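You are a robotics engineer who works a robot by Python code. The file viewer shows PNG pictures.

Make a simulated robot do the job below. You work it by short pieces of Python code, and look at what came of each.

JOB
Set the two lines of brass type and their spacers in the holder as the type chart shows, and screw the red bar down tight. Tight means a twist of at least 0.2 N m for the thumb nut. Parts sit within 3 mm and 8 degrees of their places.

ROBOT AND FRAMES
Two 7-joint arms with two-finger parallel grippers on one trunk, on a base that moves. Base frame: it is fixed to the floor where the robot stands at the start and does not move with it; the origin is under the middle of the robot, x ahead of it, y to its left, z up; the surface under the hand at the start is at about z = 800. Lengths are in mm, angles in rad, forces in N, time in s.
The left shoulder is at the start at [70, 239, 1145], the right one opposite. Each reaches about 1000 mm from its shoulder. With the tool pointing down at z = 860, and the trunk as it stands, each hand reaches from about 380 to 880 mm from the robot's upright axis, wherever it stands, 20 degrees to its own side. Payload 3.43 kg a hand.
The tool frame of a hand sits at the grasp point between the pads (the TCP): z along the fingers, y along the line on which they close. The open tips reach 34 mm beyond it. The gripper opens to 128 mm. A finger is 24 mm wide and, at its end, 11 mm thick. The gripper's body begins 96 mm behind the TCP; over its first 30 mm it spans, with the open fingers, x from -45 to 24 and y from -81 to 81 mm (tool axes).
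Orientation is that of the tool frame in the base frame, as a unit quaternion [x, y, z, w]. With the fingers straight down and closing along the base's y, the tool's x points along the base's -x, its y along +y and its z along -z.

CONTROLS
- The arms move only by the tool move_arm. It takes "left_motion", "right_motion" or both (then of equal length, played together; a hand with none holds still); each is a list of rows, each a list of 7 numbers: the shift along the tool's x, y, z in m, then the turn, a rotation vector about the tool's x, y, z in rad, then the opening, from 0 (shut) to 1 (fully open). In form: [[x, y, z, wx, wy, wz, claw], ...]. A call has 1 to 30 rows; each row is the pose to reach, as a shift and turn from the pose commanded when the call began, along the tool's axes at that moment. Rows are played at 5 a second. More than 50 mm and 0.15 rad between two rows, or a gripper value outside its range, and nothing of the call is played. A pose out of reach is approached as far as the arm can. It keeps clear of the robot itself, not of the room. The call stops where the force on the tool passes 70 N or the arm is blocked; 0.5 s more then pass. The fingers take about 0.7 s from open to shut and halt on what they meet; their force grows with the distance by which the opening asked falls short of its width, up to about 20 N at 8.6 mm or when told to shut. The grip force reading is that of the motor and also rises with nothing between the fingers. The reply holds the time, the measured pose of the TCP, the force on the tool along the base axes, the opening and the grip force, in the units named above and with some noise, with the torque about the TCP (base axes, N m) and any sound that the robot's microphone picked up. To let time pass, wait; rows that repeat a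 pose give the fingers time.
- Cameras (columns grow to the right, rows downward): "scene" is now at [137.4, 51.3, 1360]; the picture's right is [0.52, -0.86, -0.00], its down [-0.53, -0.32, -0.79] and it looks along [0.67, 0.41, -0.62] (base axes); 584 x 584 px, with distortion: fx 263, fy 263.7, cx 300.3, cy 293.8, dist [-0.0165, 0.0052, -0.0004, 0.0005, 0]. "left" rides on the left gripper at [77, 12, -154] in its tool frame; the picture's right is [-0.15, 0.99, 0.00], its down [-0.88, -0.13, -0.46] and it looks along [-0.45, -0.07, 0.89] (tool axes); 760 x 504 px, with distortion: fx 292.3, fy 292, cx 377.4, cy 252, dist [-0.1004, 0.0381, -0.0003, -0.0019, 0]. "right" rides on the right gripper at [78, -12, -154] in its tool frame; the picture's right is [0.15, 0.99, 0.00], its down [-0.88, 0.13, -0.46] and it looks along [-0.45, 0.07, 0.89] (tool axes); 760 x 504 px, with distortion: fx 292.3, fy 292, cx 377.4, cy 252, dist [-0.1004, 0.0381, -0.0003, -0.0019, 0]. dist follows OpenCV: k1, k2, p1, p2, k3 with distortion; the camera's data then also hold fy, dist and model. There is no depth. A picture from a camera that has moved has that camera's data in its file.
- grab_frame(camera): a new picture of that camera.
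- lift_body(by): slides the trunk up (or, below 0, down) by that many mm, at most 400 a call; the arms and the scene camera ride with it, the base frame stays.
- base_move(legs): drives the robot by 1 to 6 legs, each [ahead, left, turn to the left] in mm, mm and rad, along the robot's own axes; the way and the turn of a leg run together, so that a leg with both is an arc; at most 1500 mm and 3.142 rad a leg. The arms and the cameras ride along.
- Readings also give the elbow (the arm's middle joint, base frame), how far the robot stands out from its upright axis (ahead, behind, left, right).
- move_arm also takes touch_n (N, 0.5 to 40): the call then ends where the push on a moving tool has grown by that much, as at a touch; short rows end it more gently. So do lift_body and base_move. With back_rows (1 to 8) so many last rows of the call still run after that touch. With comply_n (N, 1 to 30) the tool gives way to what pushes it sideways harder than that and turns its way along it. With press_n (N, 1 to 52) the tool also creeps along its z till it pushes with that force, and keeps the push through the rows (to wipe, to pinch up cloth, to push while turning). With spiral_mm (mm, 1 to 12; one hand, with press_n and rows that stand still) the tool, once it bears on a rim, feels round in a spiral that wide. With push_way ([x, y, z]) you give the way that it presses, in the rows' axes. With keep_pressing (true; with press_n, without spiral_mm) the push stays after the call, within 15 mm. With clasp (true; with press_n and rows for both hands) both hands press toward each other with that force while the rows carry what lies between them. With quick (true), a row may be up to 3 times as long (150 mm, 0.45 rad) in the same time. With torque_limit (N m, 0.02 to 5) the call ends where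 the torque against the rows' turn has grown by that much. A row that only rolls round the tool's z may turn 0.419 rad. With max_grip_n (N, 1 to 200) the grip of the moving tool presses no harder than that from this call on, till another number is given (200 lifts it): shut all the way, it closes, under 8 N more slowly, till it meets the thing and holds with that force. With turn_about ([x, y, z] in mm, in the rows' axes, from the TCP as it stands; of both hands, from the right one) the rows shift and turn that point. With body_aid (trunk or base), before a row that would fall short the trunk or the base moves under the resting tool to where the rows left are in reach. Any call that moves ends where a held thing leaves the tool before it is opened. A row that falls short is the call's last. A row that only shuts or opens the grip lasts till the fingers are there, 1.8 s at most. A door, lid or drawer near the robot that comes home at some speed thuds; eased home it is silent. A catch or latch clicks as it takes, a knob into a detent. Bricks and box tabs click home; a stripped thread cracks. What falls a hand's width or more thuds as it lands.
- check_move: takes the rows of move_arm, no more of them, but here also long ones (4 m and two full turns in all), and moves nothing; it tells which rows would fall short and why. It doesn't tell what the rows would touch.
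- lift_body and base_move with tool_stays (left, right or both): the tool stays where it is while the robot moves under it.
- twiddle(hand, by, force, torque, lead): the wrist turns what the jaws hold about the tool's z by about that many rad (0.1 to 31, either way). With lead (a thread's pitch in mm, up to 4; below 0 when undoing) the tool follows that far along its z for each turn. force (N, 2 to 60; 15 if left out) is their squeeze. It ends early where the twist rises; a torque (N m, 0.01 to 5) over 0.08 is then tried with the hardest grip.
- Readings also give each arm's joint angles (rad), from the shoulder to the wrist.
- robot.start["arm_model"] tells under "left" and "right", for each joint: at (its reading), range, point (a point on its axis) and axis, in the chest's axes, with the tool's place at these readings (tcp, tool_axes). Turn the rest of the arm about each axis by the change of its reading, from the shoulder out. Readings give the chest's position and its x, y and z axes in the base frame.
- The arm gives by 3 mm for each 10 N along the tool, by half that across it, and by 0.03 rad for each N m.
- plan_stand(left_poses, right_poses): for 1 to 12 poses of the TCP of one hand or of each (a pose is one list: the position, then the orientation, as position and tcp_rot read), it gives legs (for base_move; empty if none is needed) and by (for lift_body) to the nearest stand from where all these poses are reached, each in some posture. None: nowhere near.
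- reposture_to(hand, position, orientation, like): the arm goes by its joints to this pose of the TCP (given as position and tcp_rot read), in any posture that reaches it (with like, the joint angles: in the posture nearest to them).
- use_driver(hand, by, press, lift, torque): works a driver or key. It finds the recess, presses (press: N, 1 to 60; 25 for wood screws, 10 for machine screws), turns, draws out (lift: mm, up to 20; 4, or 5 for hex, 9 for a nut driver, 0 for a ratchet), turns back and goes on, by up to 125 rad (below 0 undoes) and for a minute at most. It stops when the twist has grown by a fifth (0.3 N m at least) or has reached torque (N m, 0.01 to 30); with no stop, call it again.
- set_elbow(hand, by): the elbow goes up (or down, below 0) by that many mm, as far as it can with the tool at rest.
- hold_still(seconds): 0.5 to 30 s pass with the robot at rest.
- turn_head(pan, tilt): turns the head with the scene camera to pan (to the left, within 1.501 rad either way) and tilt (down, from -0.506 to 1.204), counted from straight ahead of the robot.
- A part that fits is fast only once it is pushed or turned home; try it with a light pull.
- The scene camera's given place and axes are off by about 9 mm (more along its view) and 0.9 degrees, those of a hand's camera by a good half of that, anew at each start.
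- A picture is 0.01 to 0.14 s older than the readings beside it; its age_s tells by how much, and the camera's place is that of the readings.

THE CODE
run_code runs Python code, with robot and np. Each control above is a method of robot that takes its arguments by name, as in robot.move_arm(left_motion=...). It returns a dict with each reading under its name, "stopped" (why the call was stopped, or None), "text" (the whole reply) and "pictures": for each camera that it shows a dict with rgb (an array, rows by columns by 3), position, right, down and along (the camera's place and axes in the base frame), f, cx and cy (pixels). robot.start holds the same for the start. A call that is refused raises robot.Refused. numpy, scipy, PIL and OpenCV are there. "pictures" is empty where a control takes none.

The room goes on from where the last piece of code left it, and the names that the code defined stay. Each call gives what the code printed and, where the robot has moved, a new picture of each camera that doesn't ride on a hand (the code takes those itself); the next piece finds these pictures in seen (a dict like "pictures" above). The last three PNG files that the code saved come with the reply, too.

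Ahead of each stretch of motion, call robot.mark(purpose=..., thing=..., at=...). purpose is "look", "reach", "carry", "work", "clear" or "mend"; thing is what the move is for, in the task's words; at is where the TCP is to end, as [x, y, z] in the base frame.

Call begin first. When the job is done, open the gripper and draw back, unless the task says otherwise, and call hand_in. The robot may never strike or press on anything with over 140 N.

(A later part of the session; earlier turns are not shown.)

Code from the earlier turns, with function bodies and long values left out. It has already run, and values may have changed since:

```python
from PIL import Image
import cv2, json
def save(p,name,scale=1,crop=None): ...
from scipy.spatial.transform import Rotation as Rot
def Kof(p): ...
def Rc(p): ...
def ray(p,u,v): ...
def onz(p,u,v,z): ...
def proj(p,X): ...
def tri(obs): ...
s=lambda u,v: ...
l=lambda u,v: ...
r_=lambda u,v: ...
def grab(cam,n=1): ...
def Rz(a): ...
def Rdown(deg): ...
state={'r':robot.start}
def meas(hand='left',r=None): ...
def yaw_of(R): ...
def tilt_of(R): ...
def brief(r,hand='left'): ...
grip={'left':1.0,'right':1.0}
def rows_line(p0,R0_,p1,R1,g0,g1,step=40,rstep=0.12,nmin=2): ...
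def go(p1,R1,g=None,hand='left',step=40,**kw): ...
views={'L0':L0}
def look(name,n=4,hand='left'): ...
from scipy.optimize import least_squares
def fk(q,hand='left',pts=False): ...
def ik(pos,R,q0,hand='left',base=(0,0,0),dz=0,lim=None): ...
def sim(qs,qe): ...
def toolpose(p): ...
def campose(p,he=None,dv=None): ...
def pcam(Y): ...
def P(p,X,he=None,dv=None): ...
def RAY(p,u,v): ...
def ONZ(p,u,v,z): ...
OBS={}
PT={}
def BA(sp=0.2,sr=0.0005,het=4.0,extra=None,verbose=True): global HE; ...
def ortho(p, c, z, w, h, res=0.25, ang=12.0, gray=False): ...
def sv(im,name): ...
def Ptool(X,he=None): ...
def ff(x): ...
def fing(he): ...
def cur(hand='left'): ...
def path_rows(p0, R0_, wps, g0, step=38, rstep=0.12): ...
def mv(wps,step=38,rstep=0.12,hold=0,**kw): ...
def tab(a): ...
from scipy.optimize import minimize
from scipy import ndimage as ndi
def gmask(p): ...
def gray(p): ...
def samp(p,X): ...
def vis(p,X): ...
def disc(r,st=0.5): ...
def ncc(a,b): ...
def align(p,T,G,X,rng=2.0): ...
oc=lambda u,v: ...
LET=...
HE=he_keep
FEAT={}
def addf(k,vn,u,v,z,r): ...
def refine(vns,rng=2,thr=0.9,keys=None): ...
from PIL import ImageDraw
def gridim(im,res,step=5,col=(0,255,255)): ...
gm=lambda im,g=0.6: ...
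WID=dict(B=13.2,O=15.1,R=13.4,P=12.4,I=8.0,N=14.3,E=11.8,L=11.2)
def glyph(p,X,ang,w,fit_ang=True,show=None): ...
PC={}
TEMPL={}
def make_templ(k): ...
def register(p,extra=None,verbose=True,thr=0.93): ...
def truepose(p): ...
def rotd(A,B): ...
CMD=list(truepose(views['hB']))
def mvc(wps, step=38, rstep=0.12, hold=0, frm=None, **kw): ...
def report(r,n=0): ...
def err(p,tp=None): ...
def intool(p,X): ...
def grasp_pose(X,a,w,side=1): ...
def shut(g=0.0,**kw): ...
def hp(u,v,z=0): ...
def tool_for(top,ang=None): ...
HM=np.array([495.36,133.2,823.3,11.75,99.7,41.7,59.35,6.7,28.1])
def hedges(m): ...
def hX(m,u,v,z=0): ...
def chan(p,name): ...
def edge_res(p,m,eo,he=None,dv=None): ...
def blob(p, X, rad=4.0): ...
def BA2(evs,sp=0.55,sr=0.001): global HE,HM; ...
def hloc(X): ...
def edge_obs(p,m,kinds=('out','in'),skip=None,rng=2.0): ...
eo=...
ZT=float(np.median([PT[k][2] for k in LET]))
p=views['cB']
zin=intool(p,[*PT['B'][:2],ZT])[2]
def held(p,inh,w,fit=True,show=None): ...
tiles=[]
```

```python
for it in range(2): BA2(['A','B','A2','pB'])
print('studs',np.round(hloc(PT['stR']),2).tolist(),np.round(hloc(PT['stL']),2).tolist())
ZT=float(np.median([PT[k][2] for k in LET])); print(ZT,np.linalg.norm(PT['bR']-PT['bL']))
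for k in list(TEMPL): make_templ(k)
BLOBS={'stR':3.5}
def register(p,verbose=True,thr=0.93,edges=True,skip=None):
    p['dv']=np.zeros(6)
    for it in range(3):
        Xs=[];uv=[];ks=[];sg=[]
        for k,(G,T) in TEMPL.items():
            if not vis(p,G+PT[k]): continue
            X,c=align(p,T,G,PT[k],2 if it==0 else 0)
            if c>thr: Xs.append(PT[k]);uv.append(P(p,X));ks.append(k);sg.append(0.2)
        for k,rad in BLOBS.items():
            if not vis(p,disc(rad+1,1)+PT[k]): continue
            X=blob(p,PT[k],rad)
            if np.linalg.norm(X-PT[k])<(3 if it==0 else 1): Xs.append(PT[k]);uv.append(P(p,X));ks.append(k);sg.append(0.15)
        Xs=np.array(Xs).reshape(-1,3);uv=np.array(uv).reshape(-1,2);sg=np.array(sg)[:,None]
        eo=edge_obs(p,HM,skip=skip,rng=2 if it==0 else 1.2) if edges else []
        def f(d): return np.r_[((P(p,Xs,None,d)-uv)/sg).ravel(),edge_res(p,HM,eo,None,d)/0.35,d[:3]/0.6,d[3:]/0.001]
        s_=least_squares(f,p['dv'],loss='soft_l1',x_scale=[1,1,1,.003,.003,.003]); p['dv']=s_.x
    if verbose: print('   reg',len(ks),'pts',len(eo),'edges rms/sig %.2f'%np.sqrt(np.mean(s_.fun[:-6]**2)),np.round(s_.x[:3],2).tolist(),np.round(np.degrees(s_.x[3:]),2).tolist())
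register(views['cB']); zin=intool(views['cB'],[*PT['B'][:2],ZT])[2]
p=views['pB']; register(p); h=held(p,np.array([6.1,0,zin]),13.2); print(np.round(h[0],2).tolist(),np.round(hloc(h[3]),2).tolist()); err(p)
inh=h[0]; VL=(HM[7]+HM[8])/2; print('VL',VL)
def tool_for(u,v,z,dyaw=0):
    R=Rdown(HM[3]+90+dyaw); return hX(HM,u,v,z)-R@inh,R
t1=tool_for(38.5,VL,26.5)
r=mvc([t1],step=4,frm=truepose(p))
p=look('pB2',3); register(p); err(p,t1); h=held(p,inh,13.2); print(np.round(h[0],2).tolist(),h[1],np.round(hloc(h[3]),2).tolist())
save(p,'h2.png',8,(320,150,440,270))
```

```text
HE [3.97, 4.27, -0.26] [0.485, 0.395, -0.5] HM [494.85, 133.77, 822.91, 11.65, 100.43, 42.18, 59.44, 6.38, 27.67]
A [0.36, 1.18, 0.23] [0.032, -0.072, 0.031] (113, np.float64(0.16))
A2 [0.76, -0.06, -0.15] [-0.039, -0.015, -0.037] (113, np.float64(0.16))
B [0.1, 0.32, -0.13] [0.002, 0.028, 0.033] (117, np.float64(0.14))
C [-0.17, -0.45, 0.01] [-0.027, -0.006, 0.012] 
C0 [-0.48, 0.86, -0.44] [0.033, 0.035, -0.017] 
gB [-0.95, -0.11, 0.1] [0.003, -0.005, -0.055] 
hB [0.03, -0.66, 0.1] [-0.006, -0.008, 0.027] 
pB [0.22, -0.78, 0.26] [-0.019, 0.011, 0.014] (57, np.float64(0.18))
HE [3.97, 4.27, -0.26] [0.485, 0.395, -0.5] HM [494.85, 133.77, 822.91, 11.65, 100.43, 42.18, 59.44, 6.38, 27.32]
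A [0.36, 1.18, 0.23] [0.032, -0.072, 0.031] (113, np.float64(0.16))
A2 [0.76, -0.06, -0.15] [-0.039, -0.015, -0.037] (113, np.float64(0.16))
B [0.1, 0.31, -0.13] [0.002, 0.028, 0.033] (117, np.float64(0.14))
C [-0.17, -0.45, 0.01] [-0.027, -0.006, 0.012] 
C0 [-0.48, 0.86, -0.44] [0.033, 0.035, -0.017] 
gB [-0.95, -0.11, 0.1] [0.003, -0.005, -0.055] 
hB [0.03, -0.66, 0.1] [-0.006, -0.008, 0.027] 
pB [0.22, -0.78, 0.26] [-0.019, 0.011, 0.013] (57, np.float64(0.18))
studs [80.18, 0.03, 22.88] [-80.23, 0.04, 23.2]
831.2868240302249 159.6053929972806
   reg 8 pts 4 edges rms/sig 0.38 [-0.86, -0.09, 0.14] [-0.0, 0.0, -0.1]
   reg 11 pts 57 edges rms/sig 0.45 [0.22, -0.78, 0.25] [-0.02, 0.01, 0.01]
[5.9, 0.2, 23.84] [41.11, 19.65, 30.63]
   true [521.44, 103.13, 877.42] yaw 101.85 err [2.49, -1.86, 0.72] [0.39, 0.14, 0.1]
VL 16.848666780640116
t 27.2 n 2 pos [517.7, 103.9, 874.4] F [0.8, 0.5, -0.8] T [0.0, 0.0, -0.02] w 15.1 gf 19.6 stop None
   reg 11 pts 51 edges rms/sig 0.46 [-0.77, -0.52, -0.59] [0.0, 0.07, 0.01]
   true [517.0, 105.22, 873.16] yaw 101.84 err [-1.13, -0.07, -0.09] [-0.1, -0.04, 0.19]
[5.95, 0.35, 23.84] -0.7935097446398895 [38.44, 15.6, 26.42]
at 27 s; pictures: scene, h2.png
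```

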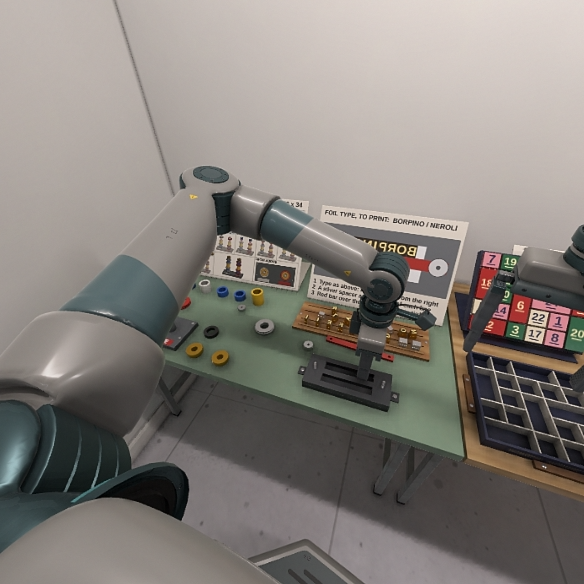

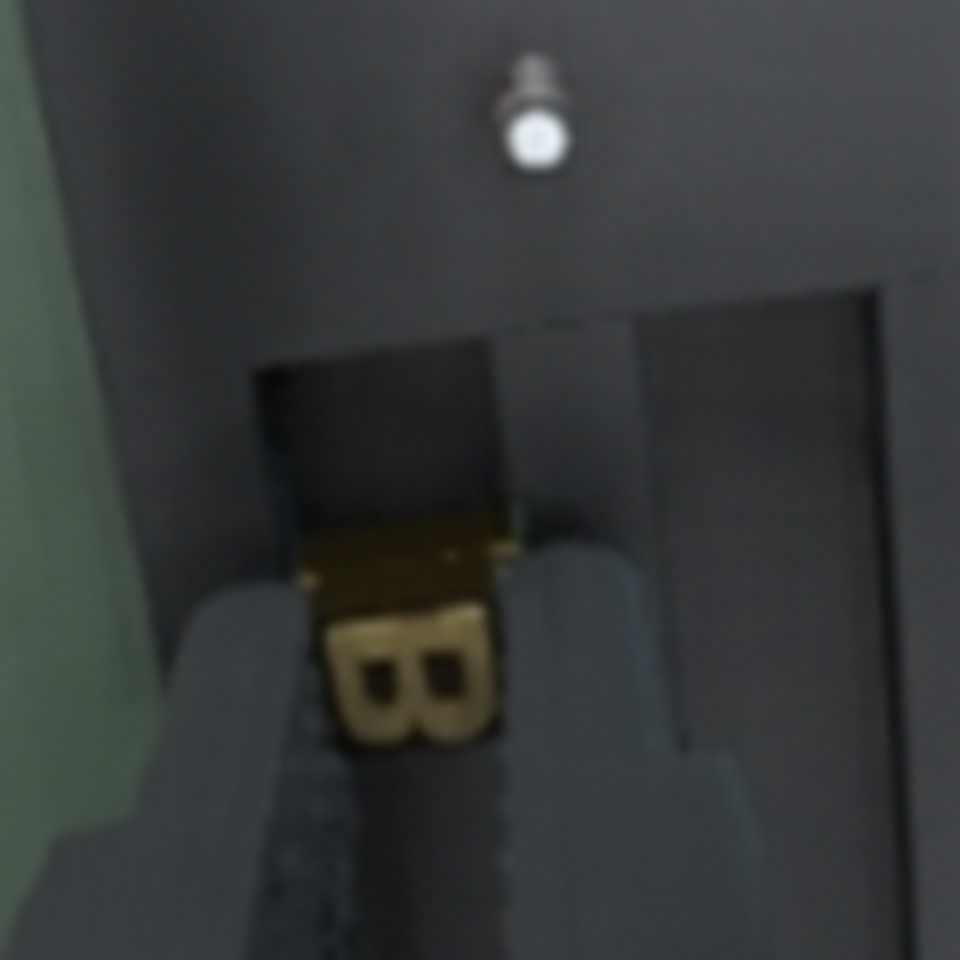

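```python
HM[8]=28.2; HM[7]=6.45; VL=17.33
t1=tool_for(38.5,VL,25.8)
print(state['r']['left_joint angles'],state['r']['chest position'],state['r']['chest axes'])
r=mvc([t1],step=4,frm=truepose(p))
print(state['r']['left_joint angles'],state['r']['chest position'],state['r']['chest axes'])
for i in range(3):
    p=look('pB3',1); print(p['age_s'],p['position']); register(p); err(p,t1)
p=look('pB3',3); register(p); h=held(p,inh,13.2); print(np.round(h[0],2).tolist(),h[1],np.round(hloc(h[3]),2).tolist()); err(p)
save(p,'h2.png',8,(320,150,440,270))
```

```text
[1.745, 0.518, -1.897, 2.039, -1.545, 1.288, 0.126] [5.1, 1.1, 1147.0] [[1.0, 0.0, -0.0043], [0.0, 1.0, 0.0001], [0.0043, -0.0001, 1.0]]
t 27.8 n 1 pos [519.1, 106.7, 872.1] F [0.4, -0.6, -0.4] T [0.01, 0.02, -0.01] w 15.1 gf 20.5 stop None
[1.744, 0.522, -1.897, 2.033, -1.545, 1.288, 0.11] [5.1, 1.2, 1147.0] [[1.0, 0.0, -0.0044], [0.0, 1.0, 0.0], [0.0044, 0.0, 1.0]]
0.021 [ 522.3   30.1 1027.7]
   reg 11 pts 57 edges rms/sig 0.55 [-0.52, -0.9, -0.81] [0.01, -0.01, 0.11]
   true [518.76, 107.21, 872.22] yaw 101.36 err [0.15, 1.83, -0.33] [-0.11, 0.06, -0.28]
0.021 [ 522.3   30.1 1027.7]
   reg 11 pts 57 edges rms/sig 0.49 [-0.52, -0.91, -0.82] [0.01, -0.01, 0.11]
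   true [518.75, 107.21, 872.22] yaw 101.37 err [0.15, 1.82, -0.33] [-0.11, 0.06, -0.28]
0.021 [ 522.3   30.1 1027.7]
   reg 11 pts 57 edges rms/sig 0.52 [-0.52, -0.9, -0.8] [0.01, -0.0, 0.11]
   true [518.76, 107.22, 872.23] yaw 101.36 err [0.16, 1.83, -0.32] [-0.11, 0.06, -0.29]
   reg 11 pts 57 edges rms/sig 0.52 [-0.52, -0.9, -0.82] [0.01, -0.01, 0.11]
[6.01, 0.3, 23.84] -1.0214147709182448 [36.88, 17.69, 25.48]
   true [518.76, 107.21, 872.22] yaw 101.36 err [1.49, -0.07, 0.31] [0.18, 0.15, 0.01]
at 28 s; pictures: scene, h2.png
```

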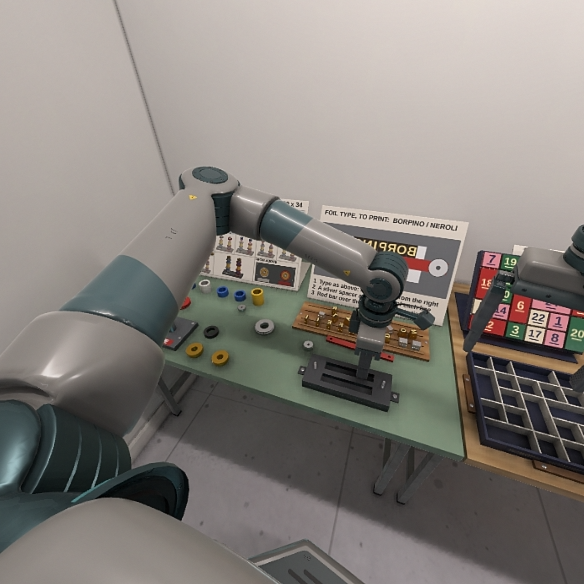

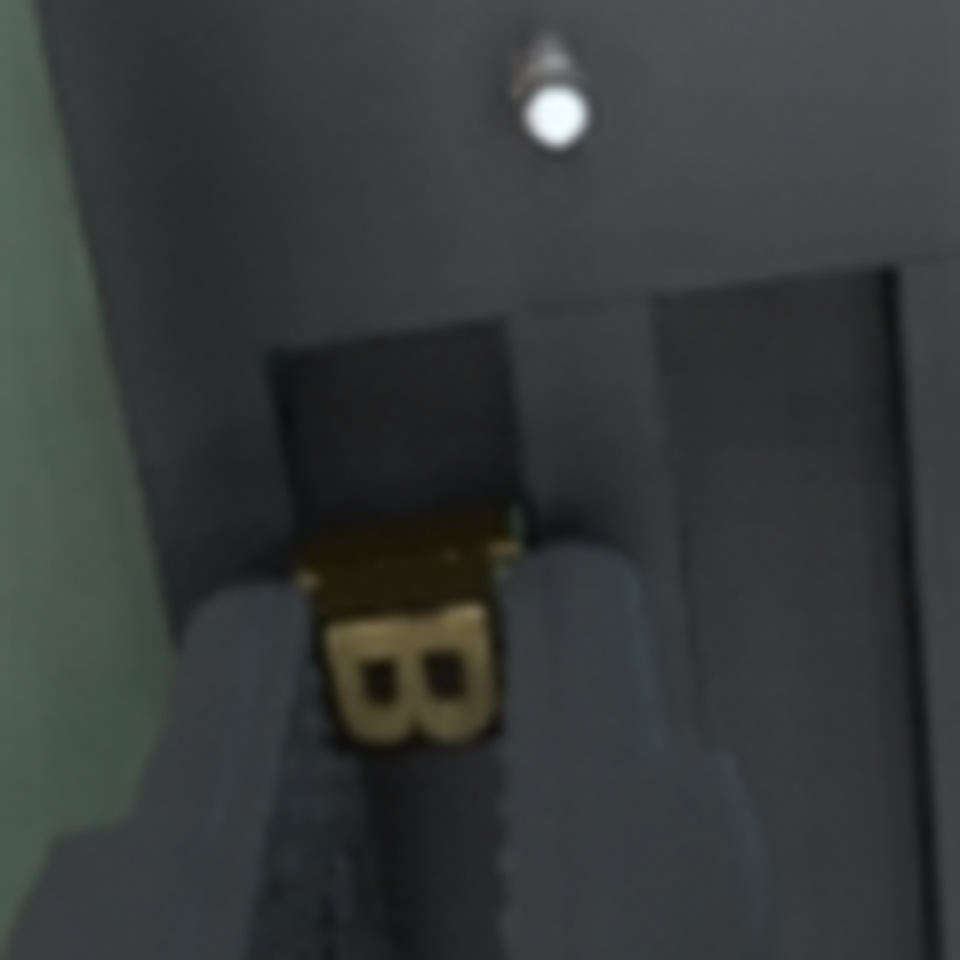

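```python
def press(n=6,f=4,**kw):
    r=robot.move_arm(left_motion=[[0,0,0,0,0,0,grip['left']]]*n,press_n=f,**kw); state['r']=r; report(r,n); return r
r=press(6,4)
p=look('pB4',3); register(p); h=held(p,inh,13.2); print(np.round(h[0],2).tolist(),h[1],np.round(hloc(h[3]),2).tolist()); err(p)
save(p,'h2.png',8,(320,150,440,270))
```

```text
t 29.4 n 6 pos [518.4, 104.7, 864.7] F [-0.1, 0.1, -1.0] T [0.01, -0.01, 0.0] w 15.1 gf 19.9 stop None
   reg 11 pts 52 edges rms/sig 0.45 [0.68, -0.01, -0.09] [0.07, -0.01, 0.08]
[5.95, 0.35, 23.84] -1.5195191298847188 [37.12, 17.16, 17.02]
   true [518.35, 106.84, 863.76] yaw 101.32 err [1.09, -0.44, -8.15] [0.17, 0.15, -0.03]
at 29 s; pictures: scene, h2.png
```

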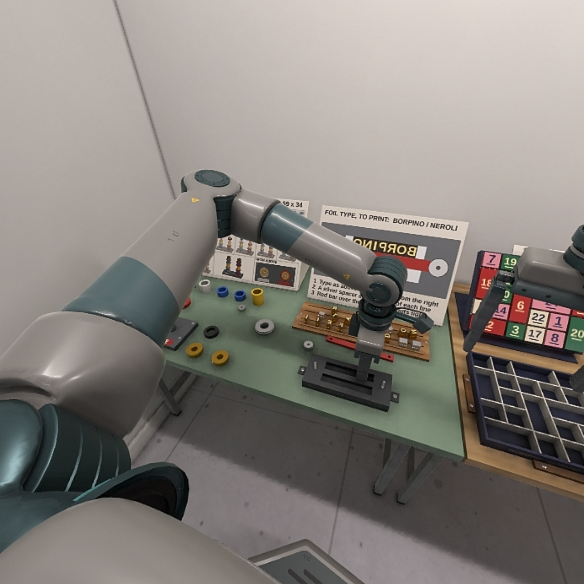

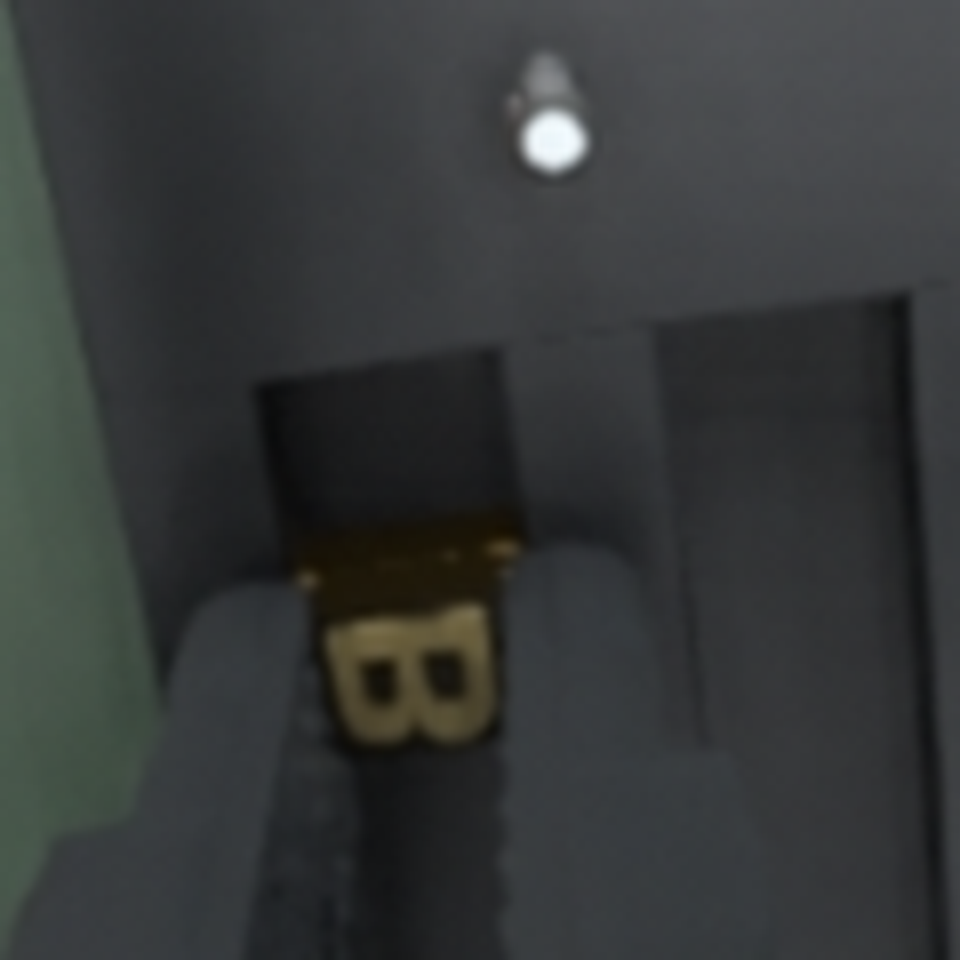

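```python
r=press(8,4)
p=look('pB5',3); register(p); h=held(p,inh,13.2); print(np.round(h[0],2).tolist(),h[1],np.round(hloc(h[3]),2).tolist()); err(p)
```

```text
t 31.2 n 8 pos [517.3, 105.7, 859.1] F [0.1, -0.7, 3.3] T [0.02, -0.01, -0.01] w 15.1 gf 19.4 stop None
   reg 11 pts 49 edges rms/sig 0.50 [-0.75, -1.02, -0.23] [0.04, 0.02, 0.02]
[6.01, 0.3, 23.84] -2.000932658278444 [37.43, 17.17, 12.75]
   true [518.36, 106.57, 859.49] yaw 101.33 err [1.09, -0.72, -12.42] [0.19, 0.14, -0.03]
at 31 s; pictures: scene
```

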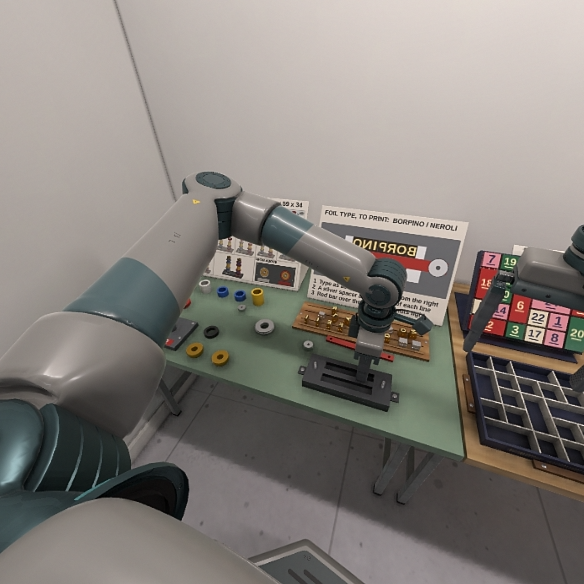

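```python
CMD[0]=CMD[0]+[0,0,-13.7]
SP={}
def rectfit(p,X,ang,w,l=16):
    # bright top face of a spacer: fit centre, turn, width and length to its edges
    x=np.array([0,0,ang,w,l],float); X=np.array(X,float)
    for it in range(4):
        r_,u_=tab(x[2]); D=[]
        for N,T,hn,ht in((r_,u_,x[3]/2,x[4]/2),(-r_,u_,x[3]/2,x[4]/2),(u_,r_,x[4]/2,x[3]/2),(-u_,r_,x[4]/2,x[3]/2)):
            ts=np.linspace(-ht+2,ht-2,9); ds=np.arange(-2,1.51,0.05); e=[]
            for t in ts:
                pr=samp(p,X+T*t+N*(hn+ds)[:,None]); g=-ndi.gaussian_filter1d(pr,4,order=1,mode='nearest'); e.append(ds[np.argmax(g)] if g.max()>0.4 else np.nan)
            e=np.array(e); ok=~np.isnan(e); D.append(np.polyfit(ts[ok],e[ok],1) if ok.sum()>4 else [np.nan,0])
        X=X+r_*(D[0][1]-D[1][1])/2+u_*(D[2][1]-D[3][1])/2; x[3]+=D[0][1]+D[1][1]; x[4]+=D[2][1]+D[3][1]
        x[2]+=np.degrees(np.nanmean([-D[0][0],D[1][0],D[2][0],-D[3][0]]))
    return X,x[2],x[3],x[4]
def TRI(obs):
    A=np.zeros((3,3));b=np.zeros(3)
    for p,uv in obs:
        o,d=RAY(p,*uv);M=np.eye(3)-np.outer(d,d);A+=M;b+=M@o
    return np.linalg.solve(A,b)
for k,seeds,a,w in [('S1',dict(C=(350+933/5,20+568/5),hB=(737/2,325/2),B=(955/2,615/2)),-83,12.4),('S2',dict(C=(90+938/5,60+555/5),pB=(277/2,403/2),C0=(541/2,515/2)),46,12.4),('W1',dict(C=(90+638/5,60+354/5),pB=(315/2,286/2),B=(505/2,607/2)),11.7,21),('W2',dict(C=(90+432/5,60+394/5),pB=(260/2,176/2),B=(448/2,613/2)),11.7,21)]:
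    X=TRI([(views[v],uv) for v,uv in seeds.items()]); o=[]
    for v,uv in seeds.items():
        f=rectfit(views[v],ONZ(views[v],*uv,X[2]),a,w); o.append((views[v],P(views[v],f[0]))); print(k,v,f[0],np.round(f[1:],2).tolist())
    print('  ->',X,TRI(o))
```

```text
S1 C [659.  286.9 826.9] [-85.62, 12.32, 16.31]
S1 hB [659.1 286.7 826.9] [-85.3, 12.18, 16.03]
S1 B [659.5 286.9 826.9] [-86.22, 12.17, 16.34]
  -> [658.9 287.  826.9] [659.  286.6 827.5]
S2 C [701.7  92.5 827. ] [46.34, 12.29, 16.43]
S2 pB [702.4  93.4 827. ] [44.41, 12.04, 16.43]
S2 C0 [702.2  92.9 827. ] [43.1, 12.81, 16.24]
  -> [701.7  93.6 827. ] [701.6  93.1 828. ]
W1 C [673.3  48.9 827.8] [13.45, 20.72, 17.26]
W1 pB [673.8  49.  827.8] [11.65, 20.64, 16.37]
W1 B [673.9  48.8 827.8] [10.43, 20.71, 16.39]
  -> [673.3  49.1 827.8] [673.4  49.  828.3]
W2 C [680.   16.1 828.5] [13.44, 20.53, 16.82]
W2 pB [681.2  16.  828.5] [11.67, 20.43, 13.8]
W2 B [680.   15.9 828.5] [11.48, 20.71, 16.21]
  -> [680.6  16.3 828.5] [680.1  16.1 829. ]
at 31 s; pictures: none, as the robot has not moved
```

```python
WID.update(S=12.1,W=20.5,A=15,F=11.5,D=14)
for k,vn,a in [('R2','hB',12),('E','hB',12),('I2','hB',12),('I1','hB',12),('L','hB',168),('N1','C',12),('R1','C',12),('P','C',12),('O1','C',11.7),('O2','C',-41),('O3','C',-50),('N2','C',-65),('A','C',-100),('F','C',12),('D','C',-80)]:
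    X,a2,sz=glyph(views[vn],[*PT[k][:2],ZT],a,WID[k[0]],k in('L','N2')); PC[k]=(X,11.7 if a==12 else a2)
PC['S1']=(np.array([659.05,286.7,828.1]),-85.5);PC['S2']=(np.array([701.6,93.1,828.2]),45.3);PC['W1']=(np.array([673.4,49.0,828.3]),11.7);PC['W2']=(np.array([680.1,16.1,828.4]),11.7)
PC.pop('B',None)
def rectpts(c,a,u0,u1,v0,v1):
    r_,u_=tab(a); U,V=np.meshgrid(np.linspace(u0,u1,25),np.linspace(v0,v1,17)); return (np.array(c)+U[...,None]*r_+V[...,None]*u_).reshape(-1,3)[:,:2]
def clear(k,a,op,gone,side=1,sidegrip=False):
    X,_=PC[k]; w=WID[k[0]]; off=0 if sidegrip else -side*(13.3-w/2); out=[]
    for sg in(1,-1):
        F=rectpts(X,a,off-12,off+12,sg*op/2,sg*(op/2+11))
        out.append(min((round(float(np.linalg.norm(F[:,None]-rectpts(Y,b,-WID[j[0]]/2,WID[j[0]]/2,-8,8)[None],axis=2).min()),1),j) for j,(Y,b) in PC.items() if j!=k and j not in gone))
    return out
gone=[]
for k,opts in [('O2',[(0,1),(180,1)]),('R2',[(0,1)]),('P',[(0,1)]),('I1',[(0,1)]),('N1',[(0,1)]),('O1',[(0,1)]),('N2',[(0,1),(180,1),(90,0)]),('E',[(0,1)]),('R1',[(0,1)]),('O3',[(0,1),(180,1)]),('L',[(0,1)]),('I2',[(0,1)]),('S1',[(0,-1),(180,-1)]),('S2',[(0,1),(180,1)]),('W2',[(0,-1)]),('W1',[(0,1)])]:
    for da,sd in opts: print(k,PC[k][0],'tool yaw %.0f'%(PC[k][1]+da+90),clear(k,PC[k][1]+da,24,gone,sd,sd==0))
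    gone.append(k)
```

```text
O2 [683.1 161.1 831.3] tool yaw 49 [(0.0, 'P'), (8.1, 'N1')]
O2 [683.1 161.1 831.3] tool yaw 229 [(0.8, 'R1'), (5.8, 'P')]
R2 [695.5 261.5 831.3] tool yaw 102 [(34.4, 'L'), (1.8, 'L')]
P [715.9 161.7 831.3] tool yaw 102 [(21.8, 'O1'), (21.8, 'O1')]
I1 [619.  315.7 831.3] tool yaw 102 [(25.7, 'S1'), (27.6, 'I2')]
N1 [646.4 182.3 831.3] tool yaw 102 [(0.3, 'A'), (10.8, 'F')]
O1 [722.7 128.5 831.3] tool yaw 102 [(38.5, 'S2'), (14.7, 'S2')]
N2 [716.3  31.8 831.3] tool yaw 25 [(27.8, 'W2'), (0.0, 'O3')]
N2 [716.3  31.8 831.3] tool yaw 205 [(0.0, 'O3'), (15.9, 'W2')]
N2 [716.3  31.8 831.3] tool yaw 115 [(9.6, 'O3'), (6.3, 'W2')]
E [632.7 249.  831.3] tool yaw 102 [(2.6, 'L'), (11.4, 'I2')]
R1 [653.3 148.7 831.3] tool yaw 102 [(28.0, 'A'), (44.1, 'F')]
O3 [707.   58.2 831.3] tool yaw 40 [(27.0, 'W1'), (0.5, 'S2')]
O3 [707.   58.2 831.3] tool yaw 220 [(2.0, 'W1'), (18.1, 'W1')]
L [666.2 245.7 831.3] tool yaw 258 [(7.0, 'F'), (7.4, 'A')]
I2 [625.9 282.4 831.3] tool yaw 102 [(4.2, 'S1'), (38.9, 'S1')]
S1 [659.  286.7 828.1] tool yaw 4 [(39.7, 'F'), (74.7, 'F')]
S1 [659.  286.7 828.1] tool yaw 184 [(75.8, 'F'), (41.8, 'F')]
S2 [701.6  93.1 828.2] tool yaw 135 [(29.3, 'D'), (0.1, 'D')]
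S2 [701.6  93.1 828.2] tool yaw 315 [(9.4, 'D'), (35.9, 'D')]
W2 [680.1  16.1 828.4] tool yaw 102 [(14.9, 'W1'), (15.0, 'W1')]
W1 [673.4  49.  828.3] tool yaw 102 [(20.3, 'D'), (21.0, 'D')]
at 31 s; pictures: none, as the robot has not moved
```

```python
def arc(p0,R0_,p1,R1,g0,g1,h0,h1,ztop,step=44,rstep=0.142,dyaw=None):
    p0=np.array(p0,float);p1=np.array(p1,float); Z=np.array([0,0,1.])
    A=p0+Z*h0;B=p1+Z*h1; top=max(ztop,A[2]+3,B[2]+3)
    c=(top-(A[2]+B[2])/8)*4/3; c1=np.r_[A[:2]+0.12*(B-A)[:2],c]; c2=np.r_[B[:2]-0.12*(B-A)[:2],c]
    t=np.linspace(0,1,200)[:,None]; bz=(1-t)**3*A+3*t*(1-t)**2*c1+3*t*t*(1-t)*c2+t**3*B
    d=np.r_[0,np.cumsum(np.linalg.norm(np.diff(bz,axis=0),axis=1))]; f=d/d[-1]
    rv=Rot.from_matrix(R0_.T@R1).as_rotvec(); ang=np.linalg.norm(rv)
    n=int(np.ceil(max(d[-1]/step*1.22,ang/rstep*1.03,3)))
    e=0.4 if d[-1]/step*1.22>ang/rstep else 0.4
    W=[]
    if h0>0:
        m=int(np.ceil(h0/16)); W+=[(p0+Z*h0*k/m,R0_,g0) for k in range(1,m+1)]
    for k in np.arange(1,n+1)/n:
        s=(1-e)*k+e*(3*k*k-2*k**3); pk=np.array([np.interp(s,f,bz[:,i]) for i in range(3)])
        W.append((pk,R0_@Rot.from_rotvec(rv*k).as_matrix(),g0+(g1-g0)*min(1,k*1.5)))
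    if h1>0:
        m=int(np.ceil(h1/12)); W+=[(B-Z*h1*k/m,R1,g1) for k in range(1,m+1)]
    return W
def play(W,frm=None,pre=None,**kw):
    p0,R0_=CMD if frm is None else frm
    rows=(pre or [])+[[*map(float,R0_.T@(pk-p0)/1000),*map(float,Rot.from_matrix(R0_.T@Rk).as_rotvec()),float(g)] for pk,Rk,g in W]
    r=robot.move_arm(left_motion=rows,**kw); grip['left']=rows[-1][6]; state['r']=r
    q=np.array(rows[-1]); CMD[0]=CMD[0]+CMD[1]@q[:3]*1000; CMD[1]=CMD[1]@Rot.from_rotvec(q[3:6]).as_matrix()
    report(r,len(rows)); return r
LOG=[]
def see(name,n=3,**kw):
    p=look(name,n); register(p,**kw); t,R=truepose(p); LOG.append((name,t.copy(),yaw_of(R),t-CMD[0],np.array(rotd(R,CMD[1])))); err(p); return p
def gpose(k,da=0,side=1,depth=9.0,out=1.3):
    X,a=PC[k]; a=a+da; r_,u_=tab(a); w=WID[k[0]]
    return np.array(X)-side*r_*(12+out-w/2)+[0,0,34-depth],Rdown(a+90)
OPN=lambda mm:(mm-0.3)/128
robot.mark(purpose='clear',thing='brass type B',at=(CMD[0]+[0,0,25]).round().tolist())
r=shut(OPN(23))
gp=gpose('O2',180)
robot.mark(purpose='reach',thing='brass type O',at=gp[0].round().tolist())
r=play(arc(*CMD,gp[0]+[0,0,17],gp[1],grip['left'],OPN(21),16,0,900))
p=see('hO2'); tiles=[]
X,a,sz=glyph(p,PC['O2'][0],PC['O2'][1]+180,WID['O'],False,tiles); print(X,a,sz,np.round(intool(p,X),2).tolist())
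save(p,'h.png',2); sv(cv2.resize(tiles[0],None,fx=2,fy=2),'t.png')
```

```text
t 31.9 n 1 pos [517.0, 106.1, 859.1] F [-1.9, 0.3, 3.3] T [0.07, 0.02, 0.02] w 22.6 gf 0.1 stop None
t 36.0 n 18 pos [680.5, 154.5, 874.5] F [-0.4, -0.8, 0.0] T [-0.01, -0.01, 0.01] w 21.9 gf 0.0 stop None
   reg 13 pts 15 edges rms/sig 1.17 [1.04, 0.16, -0.47] [0.08, -0.16, -0.13]
   true [680.57, 156.17, 873.24] yaw -130.85 err [1.24, -0.58, -0.04] [0.49, -0.09, 0.15]
[683.3 160.  831.3] 139 (np.float64(15.5), np.float64(14.9)) [4.31, -0.27, 41.99]
at 36 s; pictures: scene, h.png, t.png
```

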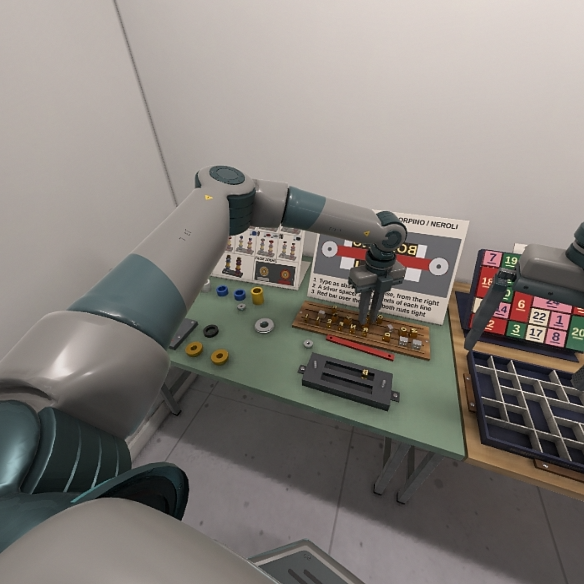

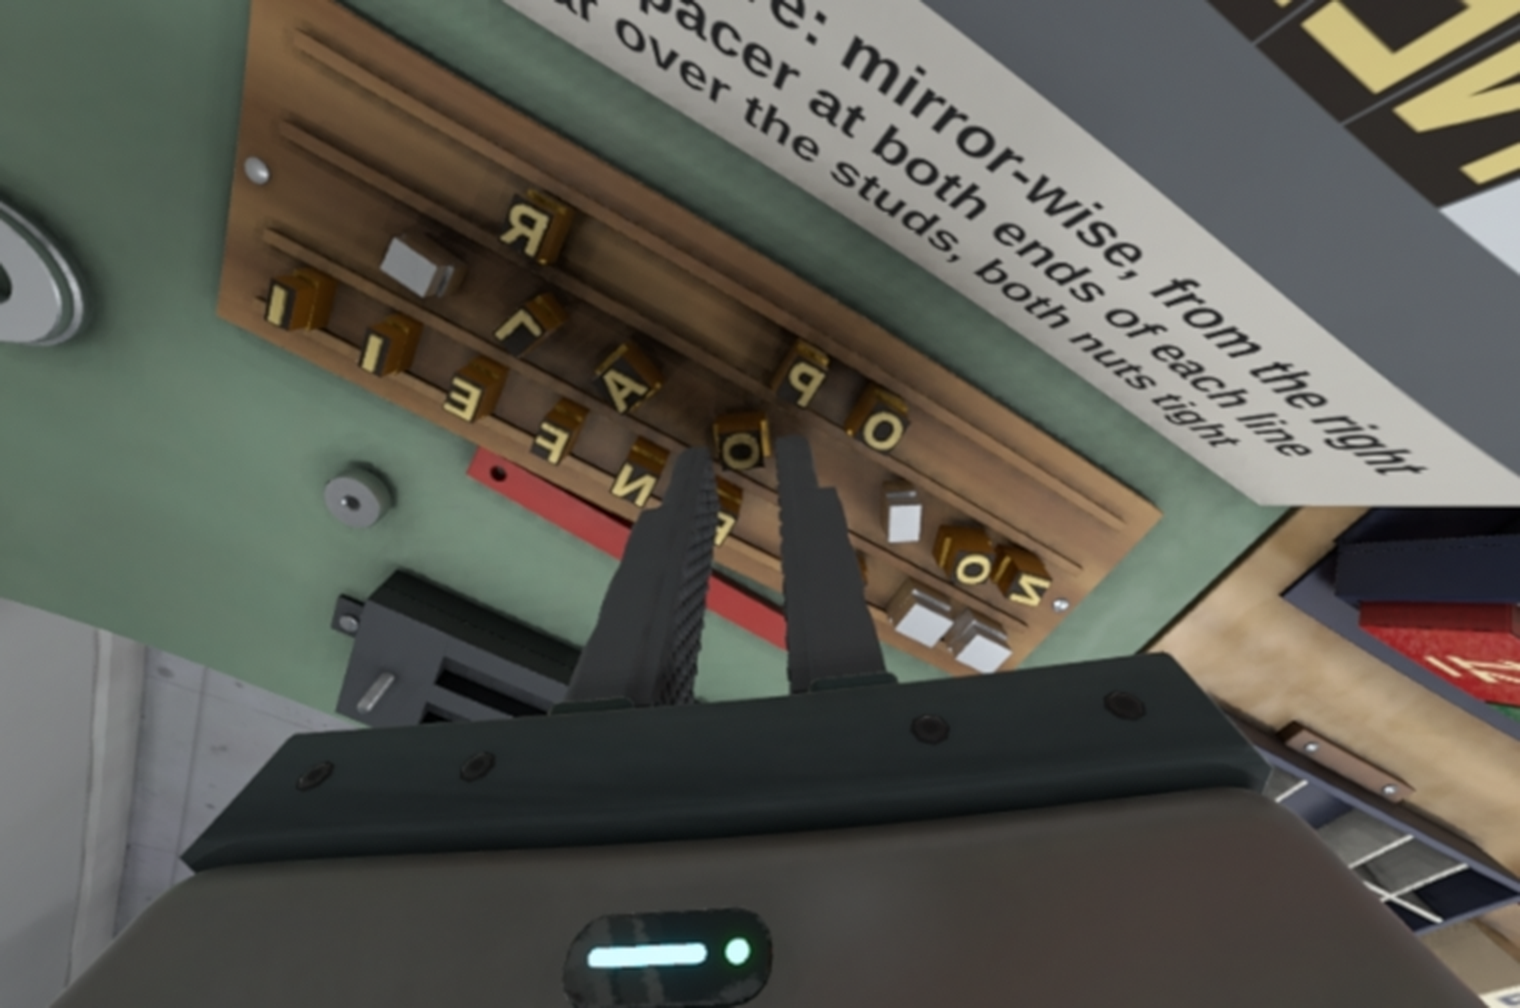

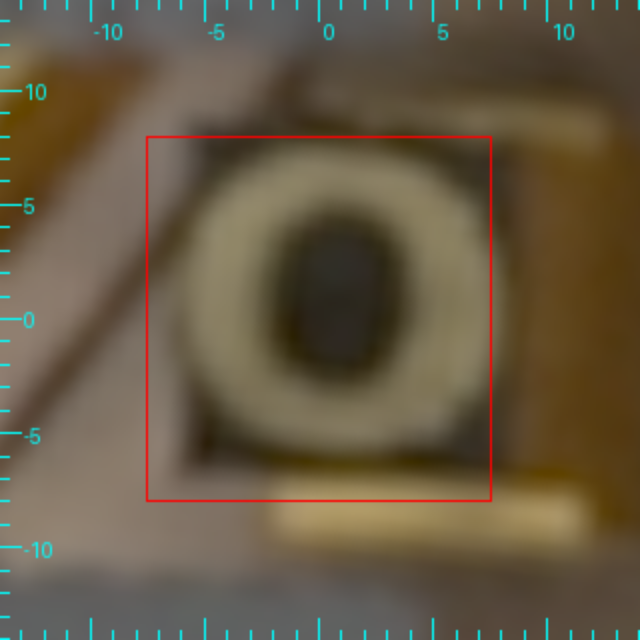

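```python
GT={}
def pgrid(w):
    U,V=np.meshgrid(np.arange(-w/2+.3,w/2-.29,0.25),np.arange(-7.5,7.51,0.25)); return U.ravel(),V.ravel()
def pX(X,a,U,V): r_,u_=tab(a); return np.array(X)+np.outer(U,r_)+np.outer(V,u_)
for k,vn in [('R2','hB'),('E','hB'),('I2','hB'),('I1','hB'),('L','hB'),('N1','C'),('R1','C'),('P','C'),('O1','C'),('O2','C'),('O3','C'),('N2','C')]:
    U,V=pgrid(WID[k[0]]); GT[k]=(U,V,samp(views[vn],pX(*PC[k],U,V)))
X,a,_=glyph(views['hB'],[*PT['B'][:2],ZT],7,13.2); U,V=pgrid(13.2); GT['B']=(U,V,samp(views['hB'],pX(X,a,U,V)))
def locate(p,k,X,a,fit=True,rng=2,show=None):
    U,V,T=GT[k]; r_,u_=tab(a); X=np.array(X,float); A=np.c_[np.ones_like(U),U,V,U*U,V*V]
    def cost(d):
        g=samp(p,pX(X+r_*d[0]+u_*d[1],a+(d[2] if fit else 0),U,V)); gain=A@np.linalg.lstsq(A*(T[:,None]),g,rcond=None)[0]
        return -ncc(T,g/np.maximum(gain,1e-3))
    b=min((-ncc(T,samp(p,pX(X+r_*du+u_*dv,a,U,V))),du,dv) for du in np.arange(-rng,rng+.1,.5) for dv in np.arange(-rng,rng+.1,.5))
    x0=np.array([b[1],b[2],0.]); s_=minimize(cost,x0,method='Nelder-Mead',options=dict(xatol=0.02,fatol=1e-5,initial_simplex=x0+np.array([[0,0,0],[.3,0,0],[0,.3,0],[0,0,2]])))
    X=X+r_*s_.x[0]+u_*s_.x[1]; a=a+(s_.x[2] if fit else 0)
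    if show is not None:
        im=ortho(p,X,X[2],40,40,0.0875,a); I=Image.fromarray(gridim(gm(im),0.0875)); d=ImageDraw.Draw(I); c=(im.shape[0]-1)/2; w=WID[k[0]]
        d.rectangle([c-w/2/.0875,c-8/.0875,c+w/2/.0875,c+8/.0875],outline=(255,0,0)); show.append(np.array(I))
    return X,a,-s_.fun
register(p,edges=False); err(p)
X,a,c=locate(p,'O2',PC['O2'][0],PC['O2'][1],False); print(X,PC['O2'][0],c,np.round(intool(p,X),2).tolist())
PC['O2']=(X,a); gp=gpose('O2',180); TEMPL.pop('O2',None)
t,R=truepose(p); print('corr',np.round(gp[0]-t,2))
r=play([(gp[0]+[0,0,10],gp[1],grip['left']),(gp[0]+[0,0,4],gp[1],grip['left']),(gp[0],gp[1],grip['left'])],frm=(t,R),touch_n=4)
p=see('gO2',edges=False); err(p,gp); tiles=[]
X,a,c=locate(p,'O2',X,a,False,show=tiles); print(X,c,np.round(intool(p,X),2).tolist()); save(p,'h2.png',8,(310,160,450,280))
```

```text
reg 13 pts 0 edges rms/sig 0.90 [1.17, 0.18, -0.39] [0.03, 0.02, -0.14]
   true [680.7, 156.18, 873.33] yaw -130.87 err [1.37, -0.56, 0.04] [0.45, 0.09, 0.13]
[683.1 161.2 831.3] [683.1 161.1 831.3] 0.9666274992931977 [5.17, -1.16, 42.07]
corr [ -1.3   0.7 -17. ]
t 37.1 n 3 pos [679.3, 156.5, 857.9] F [0.5, 0.3, 0.6] T [0.01, -0.02, -0.04] w 21.9 gf 0.0 stop None
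   reg 12 pts 0 edges rms/sig 0.97 [1.08, -0.18, 0.34] [0.08, 0.04, -0.05]
   true [678.47, 158.14, 856.82] yaw -130.88 err [0.45, 0.88, 0.58] [0.49, -0.1, 0.25]
   true [678.47, 158.14, 856.82] yaw -130.88 err [-0.9, 1.3, 0.53] [0.05, -0.2, 0.12]
[683.1 161.3 831.3] 0.9694626281215 [5.31, 1.38, 25.55]
at 37 s; pictures: scene, h2.png
```

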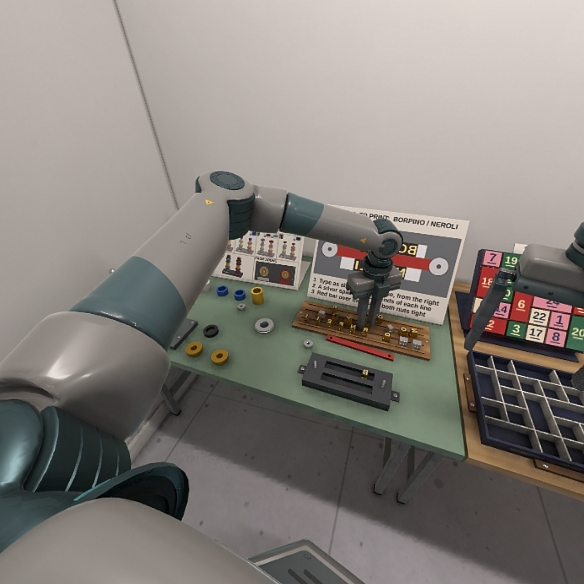

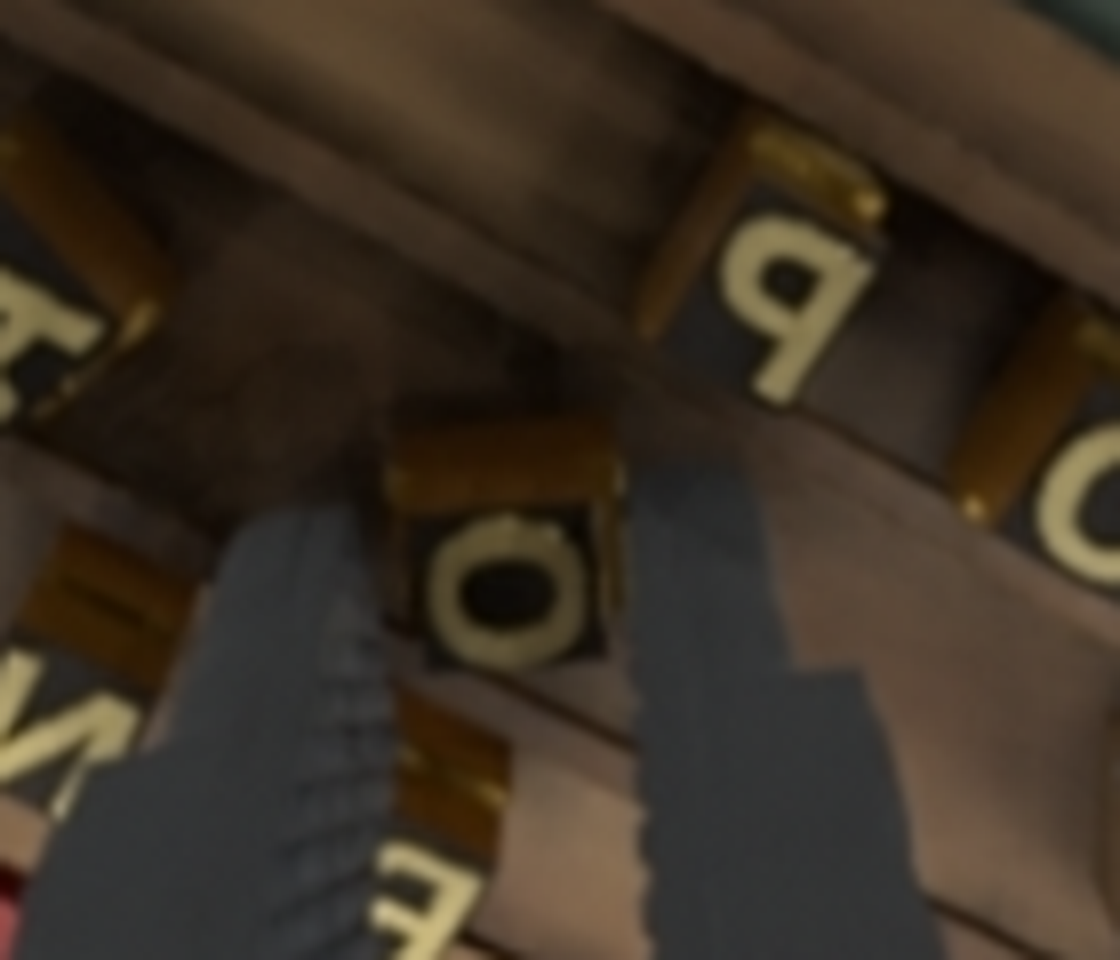

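```python
LOG[:0]=[('hB',np.array([651.7,332.3,887.7]),102,np.zeros(3),np.zeros(3)),('gB',np.array([653.7,331.,855]),97,np.array([0.4,-0.6,-0.7]),np.array([0.04,0.18,-0.02])),('pB',np.array([521,103.,877]),102,np.array([2.5,-1.9,0.7]),np.array([0.39,0.14,0.1])),('pB2',np.array([517,105.,873]),102,np.array([1.36,-1.93,0.63]),np.array([0.29,0.1,0.29])),('pB3',np.array([518,107.,872]),102,np.array([1.49,-0.07,0.31]),np.array([0.18,0.15,0.01]))]
def bias(pos):
    n=len(LOG); w=np.array([(0.15+np.exp(-np.sum((l[1]-pos)**2)/(2*110**2)))*0.96**(n-i) for i,l in enumerate(LOG)])
    return (w@np.array([l[3] for l in LOG]))/w.sum(),(w@np.array([l[4] for l in LOG]))/w.sum()
def tocmd(pos,R):
    b,rb=bias(np.array(pos)); return np.array(pos)-b,Rot.from_rotvec(-np.radians(rb)).as_matrix()@R
def heldpose(p,k,inh,fit=True,show=None,da=0):
    t,R=truepose(p); X,a,c=locate(p,k,t+R@inh,yaw_of(R)-90-da,fit,1.5,show); i=R.T@(X-t)
    print('   held',k,'in tool',np.round(i,2).tolist(),'dyaw %.1f'%((a+da-(yaw_of(R)-90)+180)%360-180),'ncc %.2f'%c,'holder',np.round(hloc(X),2).tolist()); return i,X
SET={'B':[37.4,17.2]}; ZS=12.75
def placed(p,keys,show=None,da={}):
    for k in keys:
        X0=hX(HM,*SET[k],ZS)
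        U,V,T=GT[k]
        if not vis(p,pX(X0,HM[3],U[::7],V[::7])): continue
        X,a,c=locate(p,k,X0,HM[3]-DA.get(k,0),True,2.5,show)
        if c>0.85: SET[k]=list(hloc(X)[:2])
        print('   set',k,np.round(hloc(X)[:2],2).tolist(),'yaw %.1f'%((a+DA.get(k,0)-HM[3]+180)%360-180),'ncc %.2f'%c)
DA={'O2':180}
inh=intool(p,X); inh[1]=0.2
r=shut()
t1=tool_for(37.4-6.6-7.55-3.0,VL,27.5)
robot.mark(purpose='carry',thing='brass type O',at=(t1[0]+[0,0,-14.7]).round().tolist())
r=play(arc(*CMD,*tocmd(*t1),0,0,28,14,915))
p=see('pO2'); tiles=[]; inh,X=heldpose(p,'O2',inh,False,tiles,180); placed(p,['B'],tiles); save(p,'h2.png',8,(310,150,450,280)); sv(np.hstack(tiles),'t.png')
```

```text
t 37.7 n 1 pos [679.4, 156.2, 857.9] F [-0.8, -0.5, 1.2] T [-0.02, 0.0, -0.01] w 15.4 gf 19.8 stop None
t 42.4 n 21 pos [513.9, 122.6, 875.6] F [0.1, 0.9, -0.9] T [0.0, 0.0, 0.02] w 15.3 gf 19.6 stop None
   reg 13 pts 76 edges rms/sig 0.66 [-0.13, -0.26, -0.15] [-0.05, 0.04, 0.02]
   true [514.98, 123.62, 875.58] yaw 101.80 err [1.38, 0.05, 0.03] [0.06, 0.31, 0.29]
   held O2 in tool [5.11, 0.32, 25.55] dyaw 0.0 ncc 0.96 holder [19.21, 17.23, 27.14]
   set B [36.92, 17.11] yaw -0.4 ncc 0.98
at 42 s; pictures: scene, h2.png, t.png
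```

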